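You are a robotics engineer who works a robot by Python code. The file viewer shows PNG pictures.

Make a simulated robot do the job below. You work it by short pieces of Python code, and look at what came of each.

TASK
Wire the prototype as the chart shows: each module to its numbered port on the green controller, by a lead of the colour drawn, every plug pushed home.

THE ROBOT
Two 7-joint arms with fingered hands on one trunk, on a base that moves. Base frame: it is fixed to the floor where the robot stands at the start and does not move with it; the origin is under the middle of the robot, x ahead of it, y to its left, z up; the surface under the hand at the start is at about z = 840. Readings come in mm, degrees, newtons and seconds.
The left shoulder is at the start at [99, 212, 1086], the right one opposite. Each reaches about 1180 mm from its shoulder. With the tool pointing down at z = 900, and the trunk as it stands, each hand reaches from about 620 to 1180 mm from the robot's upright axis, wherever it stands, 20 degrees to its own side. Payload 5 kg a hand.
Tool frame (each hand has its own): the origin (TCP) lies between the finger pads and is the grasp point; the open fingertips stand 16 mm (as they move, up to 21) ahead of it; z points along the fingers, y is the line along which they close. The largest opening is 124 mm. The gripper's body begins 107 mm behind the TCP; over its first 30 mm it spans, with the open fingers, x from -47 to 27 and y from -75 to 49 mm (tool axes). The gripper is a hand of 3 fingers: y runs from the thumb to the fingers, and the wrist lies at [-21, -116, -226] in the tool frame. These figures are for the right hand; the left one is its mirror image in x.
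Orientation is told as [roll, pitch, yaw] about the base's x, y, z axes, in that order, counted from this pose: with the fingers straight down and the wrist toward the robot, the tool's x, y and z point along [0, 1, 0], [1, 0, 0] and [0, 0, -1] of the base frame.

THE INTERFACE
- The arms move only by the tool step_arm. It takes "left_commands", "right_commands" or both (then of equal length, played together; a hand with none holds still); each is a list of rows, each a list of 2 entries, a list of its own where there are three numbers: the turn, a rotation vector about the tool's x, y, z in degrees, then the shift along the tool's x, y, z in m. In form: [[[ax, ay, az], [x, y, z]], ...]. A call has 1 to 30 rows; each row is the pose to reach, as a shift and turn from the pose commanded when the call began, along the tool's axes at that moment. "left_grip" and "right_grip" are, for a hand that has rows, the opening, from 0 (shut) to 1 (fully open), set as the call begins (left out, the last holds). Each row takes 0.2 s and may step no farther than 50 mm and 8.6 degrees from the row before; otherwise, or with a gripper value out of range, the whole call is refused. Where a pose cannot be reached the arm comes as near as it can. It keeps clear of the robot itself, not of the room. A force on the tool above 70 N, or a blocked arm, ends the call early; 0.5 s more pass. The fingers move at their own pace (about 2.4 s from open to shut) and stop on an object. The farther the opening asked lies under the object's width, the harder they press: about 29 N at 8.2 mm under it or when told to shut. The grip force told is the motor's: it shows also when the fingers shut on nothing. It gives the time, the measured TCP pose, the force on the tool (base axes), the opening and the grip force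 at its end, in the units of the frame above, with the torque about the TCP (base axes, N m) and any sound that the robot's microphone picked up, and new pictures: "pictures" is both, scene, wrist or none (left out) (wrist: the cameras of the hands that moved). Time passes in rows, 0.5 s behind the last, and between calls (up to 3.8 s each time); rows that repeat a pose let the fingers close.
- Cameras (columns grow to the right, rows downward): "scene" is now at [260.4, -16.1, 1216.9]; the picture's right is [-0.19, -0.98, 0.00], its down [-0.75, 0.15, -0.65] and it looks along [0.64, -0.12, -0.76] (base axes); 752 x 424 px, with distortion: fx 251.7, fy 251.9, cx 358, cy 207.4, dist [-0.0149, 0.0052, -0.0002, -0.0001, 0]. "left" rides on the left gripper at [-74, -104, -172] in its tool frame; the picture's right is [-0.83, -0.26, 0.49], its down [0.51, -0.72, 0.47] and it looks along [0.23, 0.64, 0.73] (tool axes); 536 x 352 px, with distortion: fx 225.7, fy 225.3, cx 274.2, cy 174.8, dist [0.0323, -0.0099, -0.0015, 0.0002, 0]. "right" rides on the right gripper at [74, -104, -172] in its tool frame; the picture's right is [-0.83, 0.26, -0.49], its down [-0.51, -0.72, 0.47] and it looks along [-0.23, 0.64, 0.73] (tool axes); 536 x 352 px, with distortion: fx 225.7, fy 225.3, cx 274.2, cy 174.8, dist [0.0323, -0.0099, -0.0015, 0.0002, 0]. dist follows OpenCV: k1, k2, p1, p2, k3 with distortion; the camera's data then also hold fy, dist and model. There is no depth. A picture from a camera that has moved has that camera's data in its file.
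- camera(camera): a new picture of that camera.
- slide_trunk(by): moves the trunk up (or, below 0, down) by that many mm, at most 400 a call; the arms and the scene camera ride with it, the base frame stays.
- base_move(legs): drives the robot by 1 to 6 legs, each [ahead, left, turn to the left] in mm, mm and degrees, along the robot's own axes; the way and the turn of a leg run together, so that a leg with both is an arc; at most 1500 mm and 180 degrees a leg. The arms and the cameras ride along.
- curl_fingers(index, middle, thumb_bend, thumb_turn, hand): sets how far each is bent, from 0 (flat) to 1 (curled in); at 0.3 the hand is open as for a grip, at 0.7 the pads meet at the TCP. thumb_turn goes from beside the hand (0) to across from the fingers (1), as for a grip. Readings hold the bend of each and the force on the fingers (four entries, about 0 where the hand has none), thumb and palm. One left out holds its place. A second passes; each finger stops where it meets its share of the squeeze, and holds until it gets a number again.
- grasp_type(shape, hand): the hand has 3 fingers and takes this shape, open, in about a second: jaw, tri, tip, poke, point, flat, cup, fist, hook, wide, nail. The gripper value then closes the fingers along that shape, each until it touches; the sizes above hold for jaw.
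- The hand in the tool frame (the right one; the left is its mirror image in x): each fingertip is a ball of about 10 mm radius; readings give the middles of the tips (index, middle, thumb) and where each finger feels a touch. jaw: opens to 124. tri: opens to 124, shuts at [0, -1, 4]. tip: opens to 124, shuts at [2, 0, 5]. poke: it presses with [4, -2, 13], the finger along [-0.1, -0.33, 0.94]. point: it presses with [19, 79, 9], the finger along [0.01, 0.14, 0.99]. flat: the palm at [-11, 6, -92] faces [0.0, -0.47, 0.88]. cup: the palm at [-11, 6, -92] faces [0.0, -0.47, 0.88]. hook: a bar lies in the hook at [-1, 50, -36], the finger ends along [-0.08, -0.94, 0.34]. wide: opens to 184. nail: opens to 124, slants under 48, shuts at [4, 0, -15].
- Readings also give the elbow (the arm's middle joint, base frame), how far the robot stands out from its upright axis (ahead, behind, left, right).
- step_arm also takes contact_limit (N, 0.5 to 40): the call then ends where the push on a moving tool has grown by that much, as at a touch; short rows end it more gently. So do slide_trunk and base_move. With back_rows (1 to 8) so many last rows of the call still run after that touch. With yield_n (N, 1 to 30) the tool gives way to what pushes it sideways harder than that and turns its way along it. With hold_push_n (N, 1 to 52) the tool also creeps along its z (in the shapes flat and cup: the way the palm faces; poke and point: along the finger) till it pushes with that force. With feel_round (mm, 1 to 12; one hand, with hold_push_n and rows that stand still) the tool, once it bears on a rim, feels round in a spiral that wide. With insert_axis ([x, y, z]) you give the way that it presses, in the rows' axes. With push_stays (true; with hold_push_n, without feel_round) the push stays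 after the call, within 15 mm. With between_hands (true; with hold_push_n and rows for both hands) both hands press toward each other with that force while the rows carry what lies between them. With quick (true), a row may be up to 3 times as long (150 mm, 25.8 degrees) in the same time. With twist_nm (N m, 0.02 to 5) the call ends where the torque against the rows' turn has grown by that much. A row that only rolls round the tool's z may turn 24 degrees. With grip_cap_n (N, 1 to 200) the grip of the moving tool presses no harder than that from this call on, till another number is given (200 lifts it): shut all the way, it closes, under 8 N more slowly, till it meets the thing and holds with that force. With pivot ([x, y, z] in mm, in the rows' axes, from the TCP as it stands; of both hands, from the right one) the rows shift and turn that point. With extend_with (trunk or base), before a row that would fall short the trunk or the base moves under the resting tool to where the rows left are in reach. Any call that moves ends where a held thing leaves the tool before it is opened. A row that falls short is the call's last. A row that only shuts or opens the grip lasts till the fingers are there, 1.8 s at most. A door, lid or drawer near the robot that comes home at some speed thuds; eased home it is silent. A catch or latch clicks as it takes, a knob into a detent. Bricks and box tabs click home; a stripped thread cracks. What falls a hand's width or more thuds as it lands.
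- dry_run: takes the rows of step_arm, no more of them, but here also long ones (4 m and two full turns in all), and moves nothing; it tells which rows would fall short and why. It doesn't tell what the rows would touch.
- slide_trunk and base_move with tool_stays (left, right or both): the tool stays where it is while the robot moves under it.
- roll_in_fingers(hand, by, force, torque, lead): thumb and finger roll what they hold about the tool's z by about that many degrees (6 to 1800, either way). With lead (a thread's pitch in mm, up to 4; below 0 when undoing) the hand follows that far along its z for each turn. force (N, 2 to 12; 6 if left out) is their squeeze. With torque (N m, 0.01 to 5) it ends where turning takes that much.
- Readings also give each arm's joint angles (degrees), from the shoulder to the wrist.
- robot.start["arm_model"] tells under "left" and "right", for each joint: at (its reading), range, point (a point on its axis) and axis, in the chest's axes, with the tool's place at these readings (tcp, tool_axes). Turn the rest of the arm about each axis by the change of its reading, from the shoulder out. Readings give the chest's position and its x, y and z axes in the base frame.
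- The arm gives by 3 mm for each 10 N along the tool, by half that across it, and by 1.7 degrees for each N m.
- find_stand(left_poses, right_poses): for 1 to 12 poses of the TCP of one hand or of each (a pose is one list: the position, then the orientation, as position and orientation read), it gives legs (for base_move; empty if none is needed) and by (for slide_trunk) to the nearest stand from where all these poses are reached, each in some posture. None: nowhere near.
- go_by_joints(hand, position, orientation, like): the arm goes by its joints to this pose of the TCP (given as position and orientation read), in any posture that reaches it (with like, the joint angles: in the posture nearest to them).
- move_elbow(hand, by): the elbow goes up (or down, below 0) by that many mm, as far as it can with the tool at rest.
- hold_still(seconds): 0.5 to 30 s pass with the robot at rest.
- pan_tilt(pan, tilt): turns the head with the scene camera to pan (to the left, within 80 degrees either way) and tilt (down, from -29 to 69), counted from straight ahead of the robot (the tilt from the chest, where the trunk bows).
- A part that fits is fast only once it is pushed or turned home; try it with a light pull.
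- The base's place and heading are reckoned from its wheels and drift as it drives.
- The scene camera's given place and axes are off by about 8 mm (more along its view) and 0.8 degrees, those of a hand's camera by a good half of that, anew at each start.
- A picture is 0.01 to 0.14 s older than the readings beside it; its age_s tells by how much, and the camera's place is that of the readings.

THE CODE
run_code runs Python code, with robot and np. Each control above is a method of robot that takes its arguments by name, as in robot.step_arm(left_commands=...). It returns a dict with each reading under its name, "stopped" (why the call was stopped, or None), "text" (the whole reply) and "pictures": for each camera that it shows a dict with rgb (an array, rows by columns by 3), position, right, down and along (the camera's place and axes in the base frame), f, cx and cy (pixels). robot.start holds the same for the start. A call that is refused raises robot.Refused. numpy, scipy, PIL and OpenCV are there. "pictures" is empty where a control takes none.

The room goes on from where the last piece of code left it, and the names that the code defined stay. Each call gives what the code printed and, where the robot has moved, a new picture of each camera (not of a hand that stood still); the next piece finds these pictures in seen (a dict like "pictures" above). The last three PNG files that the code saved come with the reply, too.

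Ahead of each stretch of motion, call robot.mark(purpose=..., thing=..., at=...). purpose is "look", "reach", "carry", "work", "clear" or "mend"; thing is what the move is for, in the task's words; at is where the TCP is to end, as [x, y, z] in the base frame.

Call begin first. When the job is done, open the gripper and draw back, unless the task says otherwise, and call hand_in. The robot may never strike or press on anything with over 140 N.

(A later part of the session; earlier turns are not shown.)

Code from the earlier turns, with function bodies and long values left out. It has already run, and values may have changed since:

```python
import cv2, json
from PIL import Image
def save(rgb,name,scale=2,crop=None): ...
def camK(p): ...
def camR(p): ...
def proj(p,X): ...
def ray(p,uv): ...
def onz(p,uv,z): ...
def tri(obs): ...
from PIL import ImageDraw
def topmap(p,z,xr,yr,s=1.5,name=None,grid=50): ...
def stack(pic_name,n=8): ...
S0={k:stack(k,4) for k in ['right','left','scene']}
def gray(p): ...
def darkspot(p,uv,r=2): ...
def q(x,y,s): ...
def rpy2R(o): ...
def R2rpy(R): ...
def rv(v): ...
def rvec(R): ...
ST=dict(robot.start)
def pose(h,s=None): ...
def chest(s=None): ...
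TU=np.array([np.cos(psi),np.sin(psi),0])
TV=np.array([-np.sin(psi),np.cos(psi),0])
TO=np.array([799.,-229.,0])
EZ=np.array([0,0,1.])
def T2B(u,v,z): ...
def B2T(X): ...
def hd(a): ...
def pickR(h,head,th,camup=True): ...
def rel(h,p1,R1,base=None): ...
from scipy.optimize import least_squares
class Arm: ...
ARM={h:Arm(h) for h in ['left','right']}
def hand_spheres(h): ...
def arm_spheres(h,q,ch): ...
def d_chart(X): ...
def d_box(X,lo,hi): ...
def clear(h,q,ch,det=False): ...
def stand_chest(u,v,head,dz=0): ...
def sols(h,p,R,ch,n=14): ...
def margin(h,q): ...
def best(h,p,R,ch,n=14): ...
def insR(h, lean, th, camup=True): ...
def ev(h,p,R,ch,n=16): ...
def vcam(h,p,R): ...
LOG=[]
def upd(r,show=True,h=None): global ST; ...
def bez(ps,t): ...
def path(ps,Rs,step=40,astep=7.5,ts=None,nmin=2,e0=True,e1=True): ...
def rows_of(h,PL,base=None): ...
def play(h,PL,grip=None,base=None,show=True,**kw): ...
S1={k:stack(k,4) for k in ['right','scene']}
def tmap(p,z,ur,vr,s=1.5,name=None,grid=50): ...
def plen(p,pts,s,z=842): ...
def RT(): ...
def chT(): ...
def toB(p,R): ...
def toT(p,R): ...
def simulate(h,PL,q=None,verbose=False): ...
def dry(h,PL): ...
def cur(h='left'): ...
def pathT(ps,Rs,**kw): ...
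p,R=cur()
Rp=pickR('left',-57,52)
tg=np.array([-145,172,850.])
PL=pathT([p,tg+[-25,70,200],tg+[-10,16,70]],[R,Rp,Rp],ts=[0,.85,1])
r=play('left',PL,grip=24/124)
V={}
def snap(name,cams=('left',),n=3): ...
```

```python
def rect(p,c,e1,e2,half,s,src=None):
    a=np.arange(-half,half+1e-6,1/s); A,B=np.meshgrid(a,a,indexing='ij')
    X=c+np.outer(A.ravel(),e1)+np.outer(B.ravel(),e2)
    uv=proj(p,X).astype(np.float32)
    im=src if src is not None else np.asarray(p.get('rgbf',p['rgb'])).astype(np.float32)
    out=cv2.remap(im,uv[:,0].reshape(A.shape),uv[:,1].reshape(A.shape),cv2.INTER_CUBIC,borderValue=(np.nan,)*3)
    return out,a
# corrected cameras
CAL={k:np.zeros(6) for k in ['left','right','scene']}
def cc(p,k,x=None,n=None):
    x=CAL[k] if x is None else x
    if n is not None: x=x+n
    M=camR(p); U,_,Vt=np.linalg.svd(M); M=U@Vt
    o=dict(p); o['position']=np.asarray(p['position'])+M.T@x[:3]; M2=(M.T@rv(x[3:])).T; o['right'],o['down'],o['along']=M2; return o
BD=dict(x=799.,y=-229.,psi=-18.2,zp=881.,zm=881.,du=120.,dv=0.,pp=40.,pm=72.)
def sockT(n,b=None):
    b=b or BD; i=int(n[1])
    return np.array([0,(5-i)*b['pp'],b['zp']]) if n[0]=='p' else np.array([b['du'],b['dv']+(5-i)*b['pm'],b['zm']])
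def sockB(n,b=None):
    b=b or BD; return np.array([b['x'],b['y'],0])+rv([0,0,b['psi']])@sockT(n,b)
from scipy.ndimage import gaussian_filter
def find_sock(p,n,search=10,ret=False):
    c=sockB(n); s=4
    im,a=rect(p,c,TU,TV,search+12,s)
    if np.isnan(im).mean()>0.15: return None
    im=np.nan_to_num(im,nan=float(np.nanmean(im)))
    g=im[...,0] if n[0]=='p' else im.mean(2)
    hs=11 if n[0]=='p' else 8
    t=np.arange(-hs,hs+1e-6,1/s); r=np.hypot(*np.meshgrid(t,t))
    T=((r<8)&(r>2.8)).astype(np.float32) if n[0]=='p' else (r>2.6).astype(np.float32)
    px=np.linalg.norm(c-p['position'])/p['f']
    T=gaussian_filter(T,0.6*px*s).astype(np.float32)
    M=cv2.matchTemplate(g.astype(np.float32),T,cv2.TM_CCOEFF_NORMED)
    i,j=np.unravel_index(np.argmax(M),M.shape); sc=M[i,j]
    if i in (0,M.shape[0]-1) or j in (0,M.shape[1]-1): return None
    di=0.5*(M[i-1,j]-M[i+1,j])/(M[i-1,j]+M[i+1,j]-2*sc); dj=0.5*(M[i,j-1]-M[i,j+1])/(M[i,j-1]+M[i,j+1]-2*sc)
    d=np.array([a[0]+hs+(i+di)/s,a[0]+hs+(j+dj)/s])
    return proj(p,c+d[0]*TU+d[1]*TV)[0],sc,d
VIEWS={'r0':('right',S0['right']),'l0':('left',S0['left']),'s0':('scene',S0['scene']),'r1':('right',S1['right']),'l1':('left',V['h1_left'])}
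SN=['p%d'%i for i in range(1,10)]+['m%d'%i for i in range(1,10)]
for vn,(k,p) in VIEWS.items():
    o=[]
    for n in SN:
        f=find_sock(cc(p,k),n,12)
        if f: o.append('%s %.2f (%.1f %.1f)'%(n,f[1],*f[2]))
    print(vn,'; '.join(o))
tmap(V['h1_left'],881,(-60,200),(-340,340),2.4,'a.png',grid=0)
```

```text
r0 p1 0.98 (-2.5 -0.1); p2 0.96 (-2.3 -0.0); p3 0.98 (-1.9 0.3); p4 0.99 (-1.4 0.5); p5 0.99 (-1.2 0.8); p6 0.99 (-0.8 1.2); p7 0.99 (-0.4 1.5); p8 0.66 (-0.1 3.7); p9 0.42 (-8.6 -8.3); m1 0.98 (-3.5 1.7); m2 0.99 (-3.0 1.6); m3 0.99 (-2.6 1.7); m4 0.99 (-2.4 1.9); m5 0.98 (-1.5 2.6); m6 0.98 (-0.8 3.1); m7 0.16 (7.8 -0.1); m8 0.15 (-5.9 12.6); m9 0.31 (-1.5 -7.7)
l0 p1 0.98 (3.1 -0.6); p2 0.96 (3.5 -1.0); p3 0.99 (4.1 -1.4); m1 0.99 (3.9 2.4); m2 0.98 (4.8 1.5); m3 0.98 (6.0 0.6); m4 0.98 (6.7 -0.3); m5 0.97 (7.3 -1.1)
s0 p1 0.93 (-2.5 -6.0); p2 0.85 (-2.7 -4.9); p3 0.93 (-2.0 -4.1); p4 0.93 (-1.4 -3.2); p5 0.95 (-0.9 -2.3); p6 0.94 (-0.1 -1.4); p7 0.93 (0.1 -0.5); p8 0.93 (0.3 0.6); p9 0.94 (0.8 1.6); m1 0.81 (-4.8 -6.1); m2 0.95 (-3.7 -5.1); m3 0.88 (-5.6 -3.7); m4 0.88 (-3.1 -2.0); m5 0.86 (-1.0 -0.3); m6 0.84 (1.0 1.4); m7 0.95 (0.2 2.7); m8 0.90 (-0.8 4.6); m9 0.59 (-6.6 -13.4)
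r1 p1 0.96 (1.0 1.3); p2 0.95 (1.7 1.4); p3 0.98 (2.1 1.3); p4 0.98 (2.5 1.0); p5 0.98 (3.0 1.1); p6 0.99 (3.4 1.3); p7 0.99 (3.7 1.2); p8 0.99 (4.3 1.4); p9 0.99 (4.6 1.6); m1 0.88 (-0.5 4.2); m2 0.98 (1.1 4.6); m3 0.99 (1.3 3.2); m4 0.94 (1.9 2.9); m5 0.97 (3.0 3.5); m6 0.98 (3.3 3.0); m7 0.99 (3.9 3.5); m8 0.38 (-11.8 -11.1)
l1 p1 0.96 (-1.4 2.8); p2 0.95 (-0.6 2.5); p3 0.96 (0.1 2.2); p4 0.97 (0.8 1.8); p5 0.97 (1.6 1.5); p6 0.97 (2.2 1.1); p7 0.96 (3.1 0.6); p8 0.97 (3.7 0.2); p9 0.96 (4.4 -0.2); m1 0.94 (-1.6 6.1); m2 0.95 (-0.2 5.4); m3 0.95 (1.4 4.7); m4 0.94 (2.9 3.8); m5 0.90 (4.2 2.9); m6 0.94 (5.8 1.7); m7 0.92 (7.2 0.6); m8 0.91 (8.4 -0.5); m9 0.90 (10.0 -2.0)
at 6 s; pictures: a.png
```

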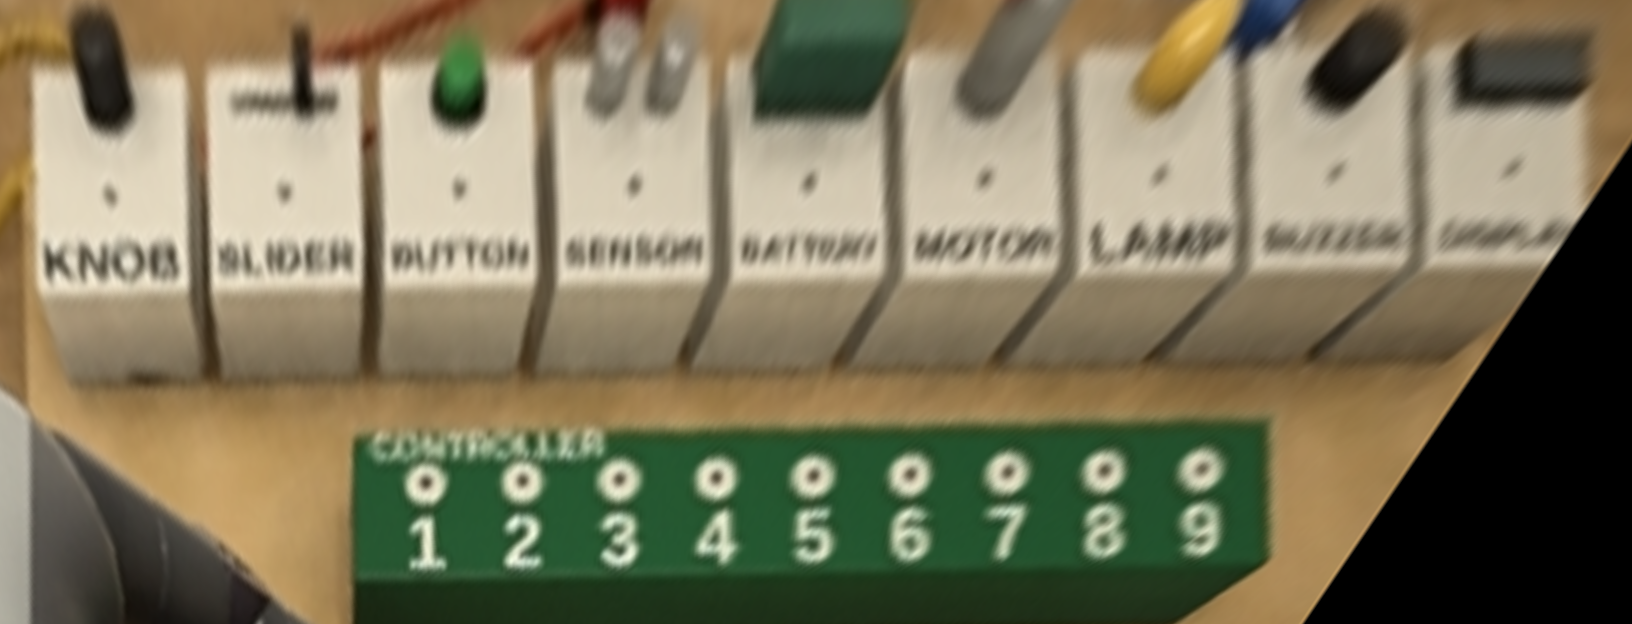

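```python
OBS=[]  # (view, name, uv)
def add_socks(vn,thr=0.93,search=10,names=None):
    k,p=VIEWS[vn]; global OBS
    OBS=[o for o in OBS if not (o[0]==vn and isinstance(o[1],str))]; got=[]
    for n in (names or SN):
        f=find_sock(cc(p,k),n,search)
        if f and f[1]>thr and not (n=='p2'): OBS.append((vn,n,f[0])); got.append(n)
    return got
for vn in VIEWS: add_socks(vn,0.9,12)
ZT=840.; LM=[]; NV={}
BK=['x','y','psi','zp','zm','du','dv','pp','pm']
def BA(sp=0.5,sr=0.06,verbose=True):
    global ZT
    vns=list(VIEWS); cams=['left','right','scene']
    byv={vn:[o for o in OBS if o[0]==vn] for vn in vns}
    def unpack(x):
        cal={k:x[6*i:6*i+6] for i,k in enumerate(cams)}; b=dict(zip(BK,x[18:27])); zt=x[27]
        nv={vn:x[28+6*i:34+6*i] for i,vn in enumerate(vns)}; return cal,b,zt,nv
    def f(x,det=False):
        cal,b,zt,nv=unpack(x); res=[]; dd={}
        C={vn:cc(VIEWS[vn][1],VIEWS[vn][0],cal[VIEWS[vn][0]],nv[vn]) for vn in vns}
        Rb=rv([0,0,b['psi']]); ob=np.array([b['x'],b['y'],0])
        for vn in vns:
            if not byv[vn]: continue
            X=np.array([sockT(o[1],b) for o in byv[vn]])@Rb.T+ob; e=proj(C[vn],X)-np.array([o[2] for o in byv[vn]])
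            res.append(e.ravel()/0.15); dd[vn]=np.sqrt((e**2).mean())
        for va,vb,ua,ub in LM:
            e=proj(C[vb],onz(C[va],ua,zt))-ub; res.append(e.ravel()/0.35); dd[va+vb]=np.sqrt((e**2).mean())
        for k in cams: res.append(cal[k]/(np.r_[5,5,7,.6,.6,.6] if k=='scene' else np.r_[3,3,4,.35,.35,.35]))
        for vn in vns: res.append(nv[vn]/np.r_[sp,sp,sp,sr,sr,sr])
        res.append([(zt-840)/4,(b['pp']-40)/0.5,(b['pm']-72)/0.5])
        return dd if det else np.concatenate(res)
    x0=np.r_[np.concatenate([CAL[k] for k in cams]),[BD[k] for k in BK],ZT,np.concatenate([NV.get(v,np.zeros(6)) for v in vns])]
    s=least_squares(f,x0,loss='soft_l1',f_scale=2.0,x_scale='jac')
    cal,b,ZT,nv=unpack(s.x); CAL.update({k:v.copy() for k,v in cal.items()}); BD.update(b); NV.update({k:v.copy() for k,v in nv.items()})
    sd=np.sqrt(np.diag(np.linalg.inv(s.jac.T@s.jac)))
    setT()
    if verbose:
        for i,k in enumerate(cams): print(k,CAL[k].round(2),'+-',sd[6*i:6*i+6].round(2))
        print({k:(round(BD[k],2),round(sd[18+i],2)) for i,k in enumerate(BK)},'ZT',round(ZT,2),round(sd[27],2))
        print({k:round(v,2) for k,v in f(s.x,True).items()})
        print({k:v.round(2).tolist() for k,v in NV.items()})
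def setT():
    global TO,TU,TV
    TO=np.array([BD['x'],BD['y'],0.]); TU=hd(BD['psi']); TV=hd(BD['psi']+90)
BA()
def vc(vn): return cc(VIEWS[vn][1],VIEWS[vn][0],None,NV.get(vn))
def woodmask(im):
    r,g,b=im[...,0],im[...,1],im[...,2]; return (r>80)&(r-b>25)&(r-g>8)&(g-b>10)&(g-b<62)
def match_table(va,vb,ur=(-300,420),vr=(-120,560),stp=35):
    A,B=vc(va),vc(vb); ua=[];ub=[]; s=1.0
    for u in np.arange(*ur,stp):
        for v in np.arange(*vr,stp):
            if -70<u<260 and -370<v<375: continue
            c=T2B(u,v,ZT)
            ia,a=rect(A,c,TU,TV,16,s); ib,b=rect(B,c,TU,TV,22,s)
            if np.isnan(ia).any() or np.isnan(ib).any() or woodmask(ia).mean()<0.98 or woodmask(ib).mean()<0.96: continue
            fa=gaussian_filter(ia.mean(2),1.3)-gaussian_filter(ia.mean(2),7); fb=gaussian_filter(ib.mean(2),1.3)-gaussian_filter(ib.mean(2),7)
            if fa.std()<1.5: continue
            M=cv2.matchTemplate(fb.astype(np.float32),fa.astype(np.float32),cv2.TM_CCOEFF_NORMED)
            i,j=np.unravel_index(np.argmax(M),M.shape); sc=M[i,j]
            if sc<0.88 or i in (0,M.shape[0]-1) or j in (0,M.shape[1]-1): continue
            ci=M[i-1,j]+M[i+1,j]-2*sc; cj=M[i,j-1]+M[i,j+1]-2*sc
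            if max(ci,cj)>-0.03: continue
            d=np.array([i+0.5*(M[i-1,j]-M[i+1,j])/ci-6,j+0.5*(M[i,j-1]-M[i,j+1])/cj-6])
            ua.append(proj(A,c)[0]); ub.append(proj(B,c+d[0]*TU+d[1]*TV)[0])
    return (va,vb,np.array(ua),np.array(ub))
for it in range(2):
    LM=[m for m in [match_table(a,b) for a,b in [('l0','r0'),('l0','l1'),('r0','l1'),('r0','r1'),('r0','s0'),('l0','s0')]] if len(m[2])>0]
    print([(m[0],m[1],len(m[2])) for m in LM])
    for vn in VIEWS: add_socks(vn,0.9,6)
    BA()
```

```text
left [ 1.73 -0.33  4.32 -0.24  0.04  0.18] +- [1.45 1.48 1.98 0.12 0.11 0.1 ]
right [-0.23 -2.72 -0.9  -0.23  0.03 -0.16] +- [1.65 1.88 1.95 0.14 0.13 0.11]
scene [ -6.37   1.67 -12.4   -0.19   0.09  -0.02] +- [2.18 2.46 2.53 0.19 0.14 0.12]
{'x': (np.float64(800.93), np.float64(2.12)), 'y': (np.float64(-228.59), np.float64(1.08)), 'psi': (np.float64(-17.49), np.float64(0.12)), 'zp': (np.float64(879.54), np.float64(1.36)), 'zm': (np.float64(880.07), np.float64(1.45)), 'du': (np.float64(119.84), np.float64(0.43)), 'dv': (np.float64(0.28), np.float64(0.2)), 'pp': (np.float64(40.0), np.float64(0.11)), 'pm': (np.float64(71.95), np.float64(0.2))} ZT 840.0 4.0
{'r0': np.float64(0.04), 'l0': np.float64(0.04), 's0': np.float64(0.06), 'r1': np.float64(0.06), 'l1': np.float64(0.03)}
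{'r0': [0.39, -0.38, 0.26, 0.04, 0.05, -0.03], 'l0': [0.09, 0.09, -0.05, -0.03, 0.02, -0.02], 's0': [-0.05, 0.02, -0.05, -0.0, 0.0, -0.0], 'r1': [-0.39, 0.3, -0.28, -0.05, -0.05, 0.03], 'l1': [-0.04, -0.1, 0.11, 0.02, -0.02, 0.03]}
[('l0', 'r0', 46), ('l0', 'l1', 21), ('r0', 'l1', 34), ('r0', 'r1', 29), ('r0', 's0', 30), ('l0', 's0', 23)]
left [ 1.83 -1.64  5.77 -0.32 -0.    0.15] +- [1.16 1.35 1.79 0.06 0.08 0.08]
right [-0.64 -4.44  0.54 -0.29  0.07 -0.2 ] +- [1.05 1.43 1.82 0.08 0.08 0.09]
scene [ -7.11   0.35 -10.2   -0.18   0.08   0.03] +- [1.4  1.75 2.01 0.09 0.09 0.09]
{'x': (np.float64(802.51), np.float64(2.0)), 'y': (np.float64(-228.07), np.float64(0.88)), 'psi': (np.float64(-17.48), np.float64(0.1)), 'zp': (np.float64(879.31), np.float64(1.15)), 'zm': (np.float64(879.53), np.float64(1.17)), 'du': (np.float64(119.95), np.float64(0.34)), 'dv': (np.float64(0.25), np.float64(0.15)), 'pp': (np.float64(39.94), np.float64(0.1)), 'pm': (np.float64(71.9), np.float64(0.17))} ZT 841.43 1.22
{'r0': np.float64(0.03), 'l0': np.float64(0.04), 's0': np.float64(0.07), 'r1': np.float64(0.05), 'l1': np.float64(0.02), 'l0r0': np.float64(0.11), 'l0l1': np.float64(0.13), 'r0l1': np.float64(0.18), 'r0r1': np.float64(0.14), 'r0s0': np.float64(0.11), 'l0s0': np.float64(0.1)}
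{'r0': [0.43, -0.27, 0.55, 0.06, 0.03, -0.05], 'l0': [0.15, 0.11, 0.07, -0.03, 0.05, -0.04], 's0': [-0.06, 0.0, -0.04, -0.0, 0.0, 0.0], 'r1': [-0.45, 0.17, -0.54, -0.07, -0.03, 0.04], 'l1': [-0.1, -0.15, 0.01, 0.02, -0.05, 0.04]}
[('l0', 'r0', 43), ('l0', 'l1', 20), ('r0', 'l1', 34), ('r0', 'r1', 30), ('r0', 's0', 31), ('l0', 's0', 22)]
left [ 1.52 -1.62  5.87 -0.31  0.01  0.17] +- [1.15 1.35 1.79 0.06 0.08 0.08]
right [-0.73 -4.6   0.55 -0.31  0.07 -0.18] +- [1.05 1.43 1.81 0.08 0.08 0.09]
scene [ -7.3    0.72 -10.14  -0.16   0.08   0.04] +- [1.4  1.74 2.01 0.09 0.09 0.09]
{'x': (np.float64(802.57), np.float64(1.99)), 'y': (np.float64(-227.99), np.float64(0.87)), 'psi': (np.float64(-17.5), np.float64(0.1)), 'zp': (np.float64(879.12), np.float64(1.14)), 'zm': (np.float64(879.38), np.float64(1.16)), 'du': (np.float64(119.97), np.float64(0.34)), 'dv': (np.float64(0.26), np.float64(0.15)), 'pp': (np.float64(39.95), np.float64(0.1)), 'pm': (np.float64(71.91), np.float64(0.17))} ZT 841.23 1.2
{'r0': np.float64(0.03), 'l0': np.float64(0.04), 's0': np.float64(0.07), 'r1': np.float64(0.05), 'l1': np.float64(0.03), 'l0r0': np.float64(0.15), 'l0l1': np.float64(0.12), 'r0l1': np.float64(0.14), 'r0r1': np.float64(0.14), 'r0s0': np.float64(0.11), 'l0s0': np.float64(0.11)}
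{'r0': [0.41, -0.24, 0.53, 0.06, 0.03, -0.04], 'l0': [0.13, 0.06, 0.11, -0.03, 0.05, -0.03], 's0': [-0.06, 0.01, -0.04, -0.0, 0.0, 0.0], 'r1': [-0.43, 0.14, -0.52, -0.08, -0.02, 0.03], 'l1': [-0.09, -0.11, -0.04, 0.02, -0.05, 0.03]}
at 6 s; pictures: none, as the robot has not moved
```

```python
DIM=dict(L=24.,W=12.,H=12.,pl=14.,pr=2.,bl=9.,b0=4.,b1=2.7,cr=1.7,ch=0.8)
def circ(x,r,n=14): t=np.linspace(0,2*np.pi,n,endpoint=False); return np.c_[np.full(n,x),r*np.cos(t),r*np.sin(t)]
def plug_parts(c,M,campos,D):
    """M columns: pin direction a, side s, up n; c = body centre. returns painter-ordered (label, pts)"""
    L,W,H=D['L']/2,D['W']/2,D['H']/2; e=M.T@(campos-c); k=D['ch']
    pin=('pin',np.r_[circ(L,D['pr']),circ(L+D['pl']-1.2,D['pr']),circ(L+D['pl'],D['pr']*0.55)])
    boot=('boot',np.r_[circ(-L,D['b0']),circ(-L-D['bl'],D['b1'])]); cab=('cab',np.r_[circ(-L-D['bl'],D['cr']),circ(-L-D['bl']-14,D['cr'])])
    sg=np.array([[i,j,l] for i in(-1,1) for j in (-1,1) for l in (-1,1)],float); hb=np.array([L,W,H])
    body=[('edge',np.concatenate([sg*(hb-k*(1-np.eye(3)[i])) for i in range(3)]))]
    for i in range(3):
        if abs(e[i])>hb[i]:
            s=np.sign(e[i]); body.append(('f%d'%i,sg[sg[:,i]==s]*(hb-k*(1-np.eye(3)[i]))))
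    if e[0]>L: o=[cab,boot]+body+[pin]
    elif e[0]<-L: o=[pin]+body+[boot,cab]
    else: o=[pin,cab,boot]+body
    return [(n,c+P@M.T) for n,P in o]
LAB=['pin','boot','cab','edge','f0','f1','f2']
def render(cam,c,M,D,roi,ss=8,blur=0.6,skip=()):
    x0,y0,x1,y1=roi; w,h=x1-x0,y1-y0; lab=np.zeros((h*ss,w*ss),np.uint8)
    for n,P in plug_parts(c,M,np.asarray(cam['position']),D):
        if n in skip: continue
        uv=((proj(cam,P)-[x0,y0]+0.5)*ss-0.5); hull=cv2.convexHull((uv*16).round().astype(np.int32))
        cv2.fillConvexPoly(lab,hull,LAB.index(n)+1,cv2.LINE_8,4)
    out=np.stack([cv2.GaussianBlur(cv2.resize((lab==i+1).astype(np.float32),(w,h),interpolation=cv2.INTER_AREA),(0,0),blur) for i in range(len(LAB))],-1)
    return out
def roi_of(cam,c,M,D,pad=4):
    P=np.concatenate([P for n,P in plug_parts(c,M,np.asarray(cam['position']),D) if n!='cab']); uv=proj(cam,P); H,W=cam['rgb'].shape[:2]
    return (max(int(uv[:,0].min()-pad),0),max(int(uv[:,1].min()-pad),0),min(int(uv[:,0].max()+pad+1),W),min(int(uv[:,1].max()+pad+1),H))
def resid(cam,c,M,D,roi,wt,blur=0.6,ret=False):
    x0,y0,x1,y1=roi; m=render(cam,c,M,D,roi,blur=blur); I=np.asarray(cam.get('rgbf',cam['rgb']),float)[y0:y1,x0:x1]
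    bg=1-m.sum(2); yy,xx=np.mgrid[-1:1:I.shape[0]*1j,-1:1:I.shape[1]*1j]
    sh=cv2.GaussianBlur(m[...,3:].sum(2),(0,0),3.0*cam['f']/np.linalg.norm(c-cam['position'])*1.3)
    A=np.concatenate([m,np.stack([bg,bg*xx,bg*yy,bg*sh],-1)],-1).reshape(-1,len(LAB)+4); w=wt.ravel()[:,None]
    Aw=A*w; col=np.linalg.solve(Aw.T@Aw+0.02*np.eye(A.shape[1]),Aw.T@(I.reshape(-1,3)*w)+0.02*I.mean((0,1))*(np.arange(A.shape[1])<len(LAB)+1)[:,None])
    if ret: return I,(A@col).reshape(I.shape)
    return ((A@col-I.reshape(-1,3))*w).ravel()
def flatM(head): a=hd(head); return RT()@np.c_[a,np.cross(EZ,a),EZ]
def mkwt(cam,c,M,D,roi,mask=None,dil=4):
    m=render(cam,c,M,D,roi,skip=('cab',)).sum(2); w=cv2.dilate((m>0.2).astype(np.uint8),cv2.getStructuringElement(cv2.MORPH_ELLIPSE,(2*dil+1,2*dil+1))).astype(float)
    if mask is not None: w*=mask[roi[1]:roi[3],roi[0]:roi[2]]
    return w
def gn(f,x,steps,it=8):
    x=np.array(x,float); steps=np.array(steps,float); r=f(x); lam=1e-3
    for k in range(it):
        J=np.stack([(f(x+np.eye(len(x))[i]*steps[i])-f(x-np.eye(len(x))[i]*steps[i]))/2 for i in range(len(x))],1)
        Hs=J.T@J; ok=False
        for t in range(5):
            d=-np.linalg.solve(Hs+lam*np.diag(np.diag(Hs))+1e-9*np.eye(len(x)),J.T@r); r2=f(x+d*steps)
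            if r2@r2<r@r: x=x+d*steps; r=r2; lam/=3; ok=True; break
            lam*=8
        if not ok or np.abs(d).max()<0.05: break
    return x,r
def show_fit(items,name,sc=8):
    tiles=[]
    for cam,c,M,D in items:
        roi=roi_of(cam,c,M,D,10); x0,y0,x1,y1=roi; s=max(2,int(min(sc*2,420/max(x1-x0,y1-y0))))
        im=cv2.resize(np.ascontiguousarray(cam['rgb'][y0:y1,x0:x1]),None,fx=s,fy=s,interpolation=cv2.INTER_CUBIC)
        for n,P in plug_parts(c,M,np.asarray(cam['position']),D):
            if n in('cab',): continue
            if n[0]=='f' and n!='f2': continue
            uv=(proj(cam,P)-[x0,y0]+0.5)*s-0.5; cv2.polylines(im,[cv2.convexHull((uv*16).round().astype(np.int32))],True,(0,255,0) if n!='f2' else (255,0,255),1,cv2.LINE_AA,4)
        t=np.zeros((430,430,3),np.uint8); t[:im.shape[0],:im.shape[1]]=im[:430,:430]; tiles.append(t)
    while len(tiles)%4 and len(tiles)>4: tiles.append(np.zeros_like(tiles[0]))
    Image.fromarray(np.concatenate([np.concatenate(tiles[i:i+4],1) for i in range(0,len(tiles),4)],0)).save(name)
def fit_flat(cams,x0,masks=None,rounds=2,blur0=1.3):
    x=np.array(x0,float); masks=masks or [None]*len(cams)
    for rd in range(rounds):
        c=T2B(x[0],x[1],ZT+DIM['H']/2); M=flatM(x[2]); rois=[roi_of(cam,c,M,DIM,6) for cam in cams]; wts=[mkwt(cam,c,M,DIM,r,m,5 if rd==0 else 3) for cam,r,m in zip(cams,rois,masks)]
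        f=lambda x:np.concatenate([resid(cam,T2B(x[0],x[1],ZT+DIM['H']/2),flatM(x[2]),DIM,r,w,blur0 if rd==0 else 0.6) for cam,r,w in zip(cams,rois,wts)])
        x,r=gn(f,x,[.4,.4,1.5])
    return x,np.sqrt((r**2).sum()/3/sum(w.sum() for w in wts))
def flat_items(cams,x): return [(cam,T2B(x[0],x[1],ZT+DIM['H']/2),flatM(x[2]),DIM) for cam in cams]
init={'B1a':(['l0','r0','r1'],B2T(onz(vc('l0'),q(1398,571,3),ZT+8))[0],-57),'B1b':(['l0','r0','r1'],B2T(onz(vc('l0'),q(1335,524,3),ZT+8))[0],-57),
'B2a':(['l0','r0'],B2T(onz(vc('l0'),q(1007,635,3),ZT+8))[0],-142),'B2b':(['l0','r0'],B2T(onz(vc('l0'),q(1046,596,3),ZT+8))[0],-142),
'Y1a':(['r0','r1','s0'],B2T(onz(vc('r0'),q(240,843,3),ZT+8))[0],-85),'Y2a':(['r0','l1','l0'],B2T(onz(vc('l1'),q(523,283,3),ZT+6))[0],143),'Y2b':(['r0','l1','l0'],B2T(onz(vc('l1'),q(499,249,3),ZT+6))[0],143)}
PLG={}; items=[]
for k,(vs,c,hh) in init.items():
    cams=[vc(v) for v in vs]; PLG[k],e=fit_flat(cams,[c[0],c[1],hh]); print(k,PLG[k].round(1),round(e,1))
# dimensions
keys=['L','W','H','pl','pr','bl','ch']
prep=[]
for k,(vs,_,_) in init.items():
    for v in vs:
        cam=vc(v); c=T2B(*PLG[k][:2],ZT+6); M=flatM(PLG[k][2]); r=roi_of(cam,c,M,DIM,6); prep.append((list(init).index(k),cam,r,mkwt(cam,c,M,DIM,r,None,3)))
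def f(x):
    D={**DIM,**dict(zip(keys,x[:7]))}; return np.concatenate([resid(cam,T2B(x[8+3*i],x[9+3*i],x[7]),flatM(x[10+3*i]),D,r,w) for i,cam,r,w in prep])
x,r=gn(f,np.r_[[DIM[k] for k in keys],ZT+6,np.concatenate(list(PLG.values()))],[.4]*4+[.2,.4,.3,.4]+[.4,.4,1.5]*len(PLG),5)
print(dict(zip(keys,x[:7].round(2))),'zc-ZT',x[7]-ZT); print(x[8:].reshape(-1,3).round(1))
D={**DIM,**dict(zip(keys,x[:7]))}
show_fit([(cam,T2B(x[8+3*i],x[9+3*i],x[7]),flatM(x[10+3*i]),D) for i,cam,r,w in prep if i in (0,2,4,5)],'a.png')
cam=vc('l1'); p,R=pose('left'); im=cv2.resize(cam['rgb'][170:290,220:330],None,fx=8,fy=8,interpolation=cv2.INTER_CUBIC)
for t in ST['left_fingertips']:
    X=p+R@np.array(t); uv=(proj(cam,X)[0]-[220,170]+.5)*8; cv2.circle(im,tuple(uv.astype(int)),int(8*8*cam['f']/np.linalg.norm(X-cam['position'])),(0,255,0),1)
Image.fromarray(im).save('b.png')
```

```text
B1a [-148.3  173.1  -55.6] 10.3
B1b [-111.3  189.8  -53.1] 11.3
B2a [-140.4  394.3 -144.7] 16.0
B2b [-117.3  362.1 -145.6] 16.1
Y1a [-256.6   91.1  -86.2] 16.0
Y2a [ 83.8 430.9 135.4] 18.6
Y2b [107.  463.7 138.7] 13.5
{'L': np.float64(25.03), 'W': np.float64(10.45), 'H': np.float64(10.64), 'pl': np.float64(13.25), 'pr': np.float64(0.43), 'bl': np.float64(10.19), 'ch': np.float64(0.11)} zc-ZT 5.223297566479687
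[[-148.1  173.   -55.7]
 [-111.1  189.7  -53.6]
 [-139.9  395.5 -145.9]
 [-116.8  362.9 -145.8]
 [-256.6   90.9  -86.3]
 [  84.5  431.6  137.5]
 [ 107.6  464.5  140.3]]
at 6 s; pictures: a.png, b.png
```

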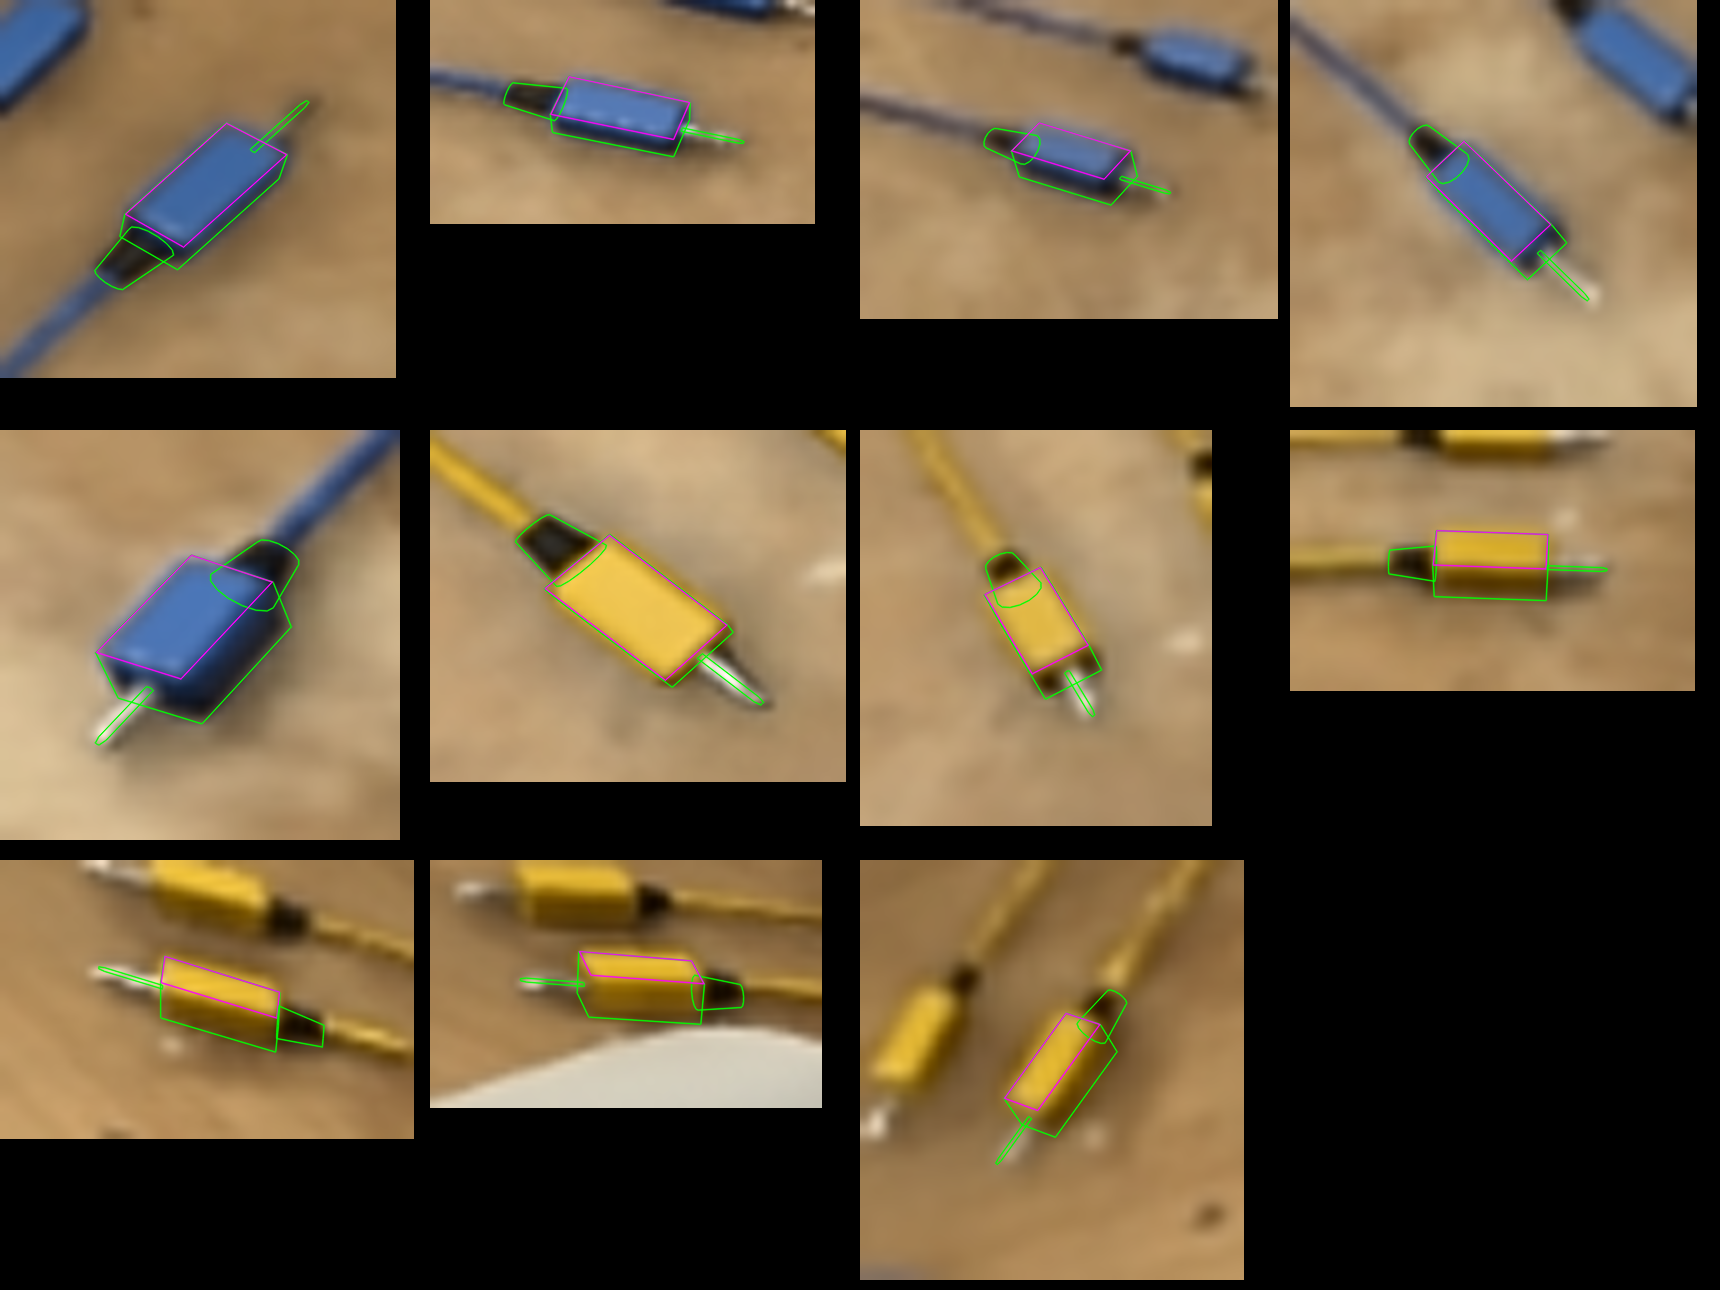

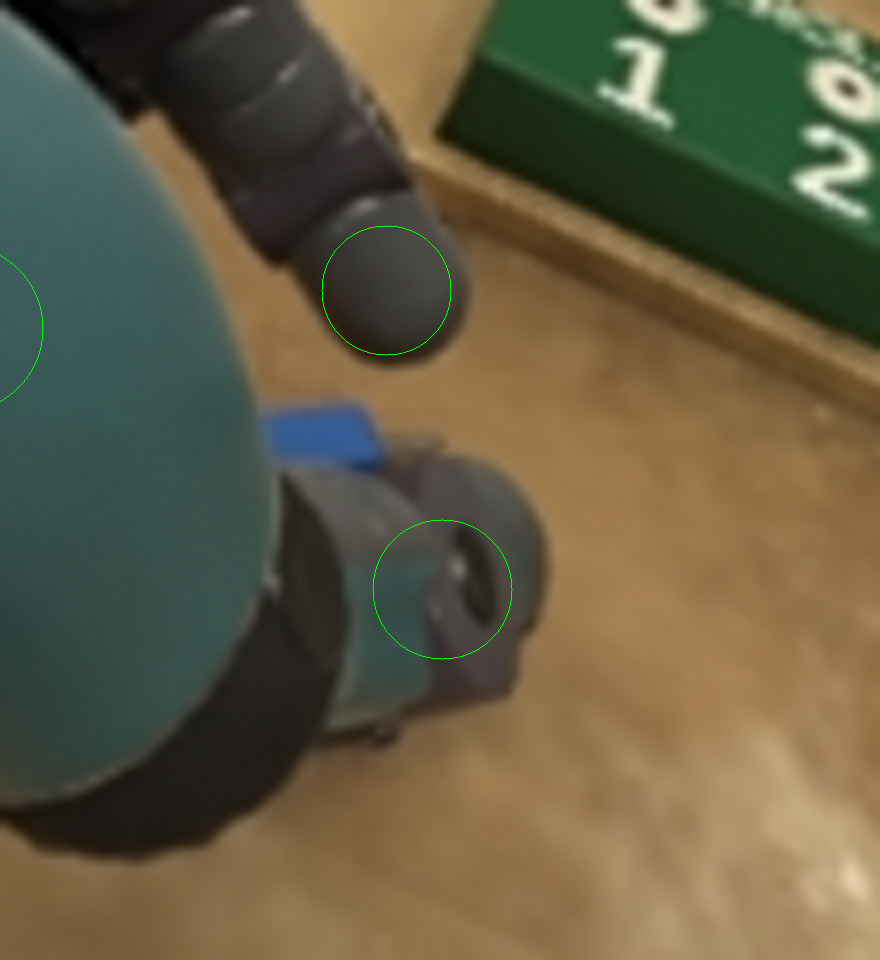

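```python
r=robot.dry_run(left_commands=[[[0,0,0],[0,0,0]]]); ft=np.array(r['left fingertips at the last pose, as now bent (base frame)']); p,R=pose('left'); print((ft-p)@R)
print(LOG[-1]['text'])
def camtool(cam,h='left'):
    # tool pose implied by the camera's given place
    t=np.array([-74,-104,-172.]) if h=='left' else np.array([74,-104,-172.])
    M=np.array([[-0.829,-0.2626,0.4937],[0.5083,-0.7216,0.4700],[0.2329,0.6406,0.7317]])
    if h=='right': M=M*np.array([[-1,1,1]])*np.array([[-1],[1],[1]])
    U,_,Vt=np.linalg.svd(camR(cam).T@M); R=U@Vt
    return np.asarray(cam['position'])-R@t,R
pc,Rc=camtool(V['h1_left']); print(pc,R2rpy(Rc),p,R2rpy(R),'cmd',PL[-1][0],R2rpy(PL[-1][1]))
pc,Rc=camtool(S0['left']); print(pc,R2rpy(Rc))
def toolmap(cam,p,R,x=0,name=None,s=4,yr=(-120,100),zr=(-200,40)):
    ys=np.arange(*yr,1/s); zs=np.arange(*zr,1/s); Y,Z=np.meshgrid(ys,zs)
    uv=proj(cam,p+np.c_[np.full(Y.size,x),Y.ravel(),Z.ravel()]@R.T).astype(np.float32)
    im=Image.fromarray(cv2.remap(cam['rgb'],uv[:,0].reshape(Y.shape),uv[:,1].reshape(Y.shape),cv2.INTER_CUBIC)); dr=ImageDraw.Draw(im,'RGBA')
    for y in range(-200,200,20): dr.line([((y-yr[0])*s,0),((y-yr[0])*s,im.height)],fill=(255,255,255,60)); dr.text(((y-yr[0])*s+2,2),str(y),fill=(0,255,255,255))
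    for z in range(-300,100,20): dr.line([(0,(z-zr[0])*s),(im.width,(z-zr[0])*s)],fill=(255,255,255,60)); dr.text((2,(z-zr[0])*s-11),str(z),fill=(0,255,255,255))
    for t in ST['left_fingertips']: dr.ellipse([(t[1]-yr[0]-10)*s,(t[2]-zr[0]-10)*s,(t[1]-yr[0]+10)*s,(t[2]-zr[0]+10)*s],outline=(0,255,0,255))
    im.save(name)
camr=cc(V['h1_right'],'right',None,NV['r1']); print(R.T@(camr['position']-p))
toolmap(camr,p,R,0,'a.png',5,(-140,80),(-180,30))
```

```text
[[ -2.38763719  17.7730352    4.1795225 ]
 [ 13.64845517  -5.02526811 -56.78834697]
 [  0.48676992 -21.00269856   3.75495784]]
clock: 5.9
left_position: [709.6, -3.0, 920.7]
left_orientation: [-51.9, 0.0, 15.0]
left_wrist_force: [0.1, -0.2, -0.1]
left_ft_torque: [0.0, -0.03, 0.01]
left_gripper_width: 25.0
left_finger_force: 0.0
left_shape: tip
left_bend: [0.65, 0.93, 0.62, 1.0]
left_finger forces: [0.0, 0.0, 0.0, 0.0, 0.0, 0.0]
left_fingertips: [[-3.3, 17.9, 3.9], [12.0, -4.9, -57.6], [0.3, -20.1, 3.0]]
left_joint angles: [83.4, 42.9, -46.6, 130.0, 35.4, -67.9, 102.9]
left_elbow: [383.0, 518.2, 852.1]
right_position: [599.7, -450.7, 1263.1]
right_orientation: [20.2, -10.1, 14.9]
right_wrist_force: [0.9, -0.4, 0.3]
right_ft_torque: [0.02, 0.02, 0.02]
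right_gripper_width: 123.7
right_finger_force: 0.0
right_shape: jaw
right_bend: [0.3, 0.3, 0.3, 0.97]
right_finger forces: [0.0, 0.0, 0.0, 0.0, 0.1, 0.0]
right_fingertips: [[9.3, 71.4, 3.7], [-16.4, 71.7, 5.4], [0.2, -72.2, 1.9]]
right_joint angles: [115.6, 77.6, -27.9, 100.9, -73.0, 90.7, -159.6]
right_elbow: [222.2, -673.3, 1095.5]
left joints allow a turn about the tool's z of: [360.0, -90.0]
trunk travel left (down, up): [-275.0, 288.0]
robot x, y, heading: [0.2, -1.8, 0.0]
stands out: [757.0, 297.0, 611.0, 756.0]
chest position: [82.7, -0.2, 1097.6]
chest axes: [[0.8073, 0.0, -0.5901], [-0.0001, 1.0, -0.0002], [0.5901, 0.0002, 0.8073]]
head pan, tilt: [-11.0, 49.6]
[707.74905931  -4.03403927 921.22083001] [-5.20698867e+01 -9.65380483e-03  1.49296313e+01] [709.6  -3.  920.7] [-51.9   0.   15. ] cmd [710.47329669  -1.99334194 920.        ] [-52.    0.   14.8]
[ 669.51247249  219.46788463 1139.81941112] [0.04397368 0.02062902 0.01979169]
[-643.60896791 -353.11008342   -6.36009889]
at 6 s; pictures: scene, a.png
```

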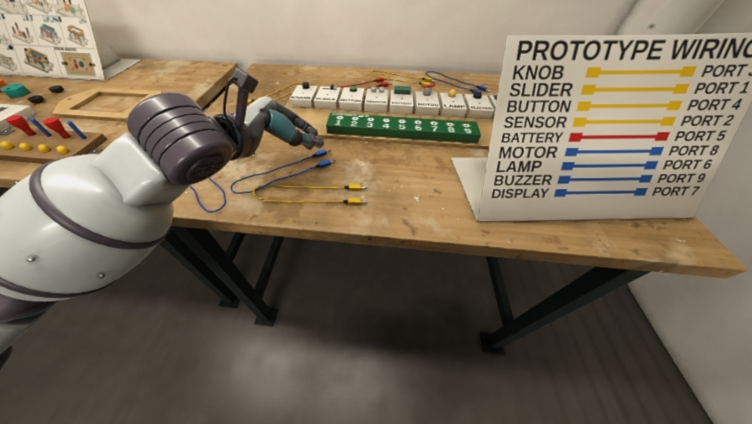

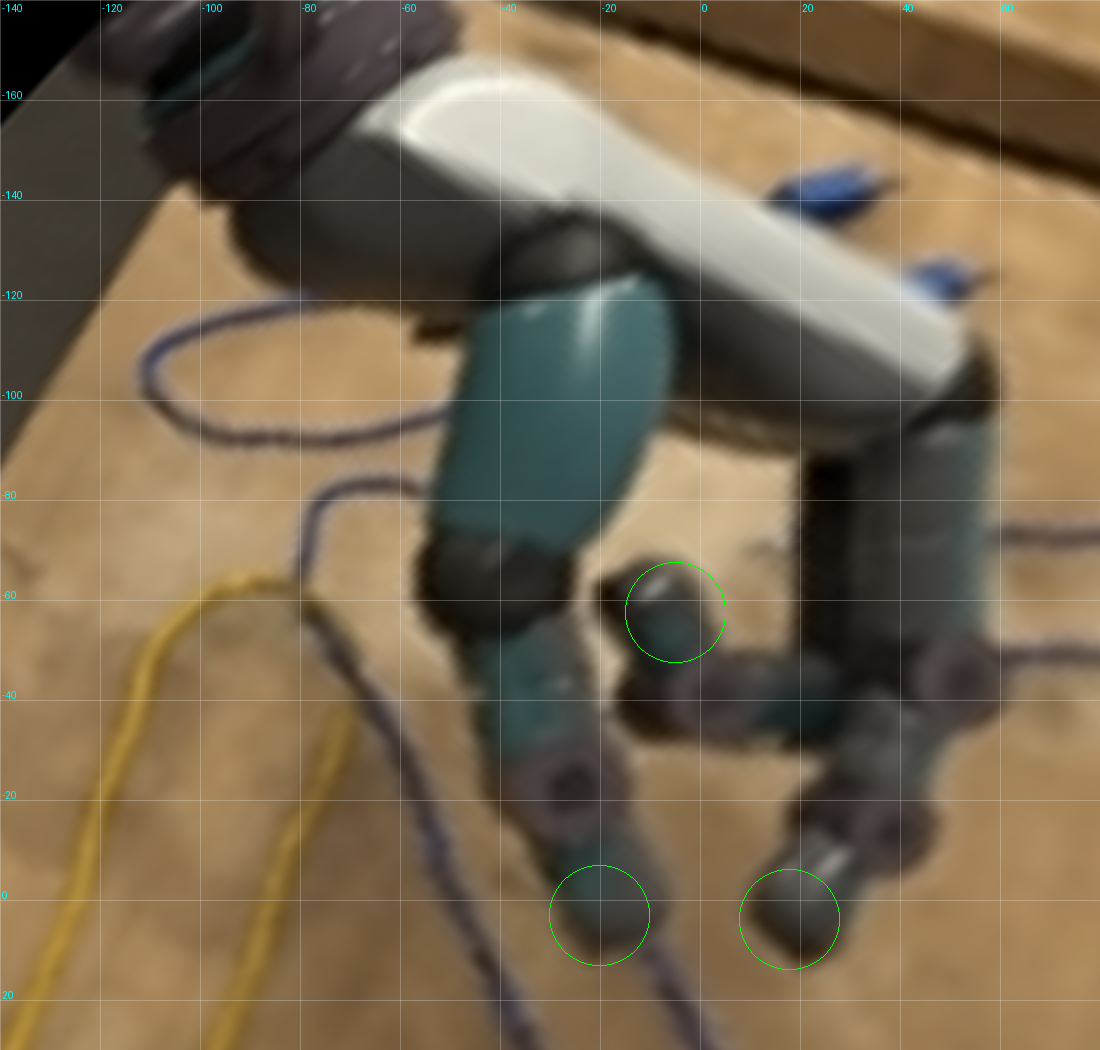

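```python
DIM.update(L=25.,W=11.,H=11.,pl=13.5,pr=1.6,bl=10.,b0=3.7,b1=2.5,ch=0.6)
PM=np.array([-1.6,-0.75,3.9]); PQ=rv([0,0,6.0])@rv([0.8,0,0])
print(PQ[:,1])
def p2t(pp,Rp): R=Rp@PQ.T; return pp-R@PM,R
def t2p(p,R): return p+R@PM,R@PQ
def true_pose(n=1):
    c=robot.camera(camera='left')['pictures']['left']; return camtool(c)
def curP(): return t2p(*toT(*true_pose()))
def planP(ps,Rs,**kw): return [toB(*p2t(p,R)) for p,R in path(ps,Rs,**kw)]
def go(PL,grip=None,**kw): return play('left',PL,grip,base=true_pose(),**kw)
def fing(r): print('   tips',r['left_fingertips'],'ff',r['left_finger forces'],'T',r['left_ft_torque'],{k:v for k,v in r.items() if 'touch' in k or 'sound' in k or 'feel' in k})
x=np.array([-148.1,173.0,-55.7]); th=50
Rp=pickR('left',x[2],th); g=np.array([x[0],x[1],ZT+10])-2.0*hd(x[2])
p,R=curP(); print(p,g)
PL=planP([p,g+[0,0,35],g+[0,0,7]],[R,Rp,Rp],ts=[0,.7,1],step=18)
simulate('left',PL)
r=go(PL,grip=31/124); fing(r)
snap('h2',('left','right'))
print(curP()[0],g)
save(V['h2_left']['rgb'],'a.png',7,(200,150,370,290))
save(V['h2_right']['rgb'],'b.png',12,(90,165,180,235))
```

```text
[-0.10451827  0.99442495  0.01396218]
[-156.22689022  181.24907185  920.08539208] [-149.2270521   174.65219659  851.22879229]
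n 5 q_end [ 80.  40. -50. 129.  28. -73. 109.] elbowT [-619.  564.  823.] err 0.0002 margin 15 {'chart': 299, 'table': 36, 'wall': 580, 'mods': 226, 'ctrl': 129, 'self': 242}
left t 7.4 p [713.3, -12.1, 858.0] o [-49.9, 4.0, 21.1] F [-0.2, 0.0, 0.9] w 31.2 g 0.0 q [79.9, 39.9, -49.8, 128.4, 27.7, -72.2, 108.7] elb [381.7, 498.5, 822.4]
  | left joints allow a turn about the tool's z of: [360.0, -80.0]
   tips [[-1.6, 24.8, 4.7], [13.3, -4.1, -56.5], [0.0, -25.9, 2.7]] ff [0.6, 0.0, 0.0, 0.0, 0.0, 0.1] T [0.0, -0.01, 0.0] {'left_touch': [[1.3, 36.1, 4.1], None, None]}
[-147.37212685  175.48577762  857.47590949] [-149.2270521   174.65219659  851.22879229]
at 8 s; pictures: scene, left, a.png, b.png
```

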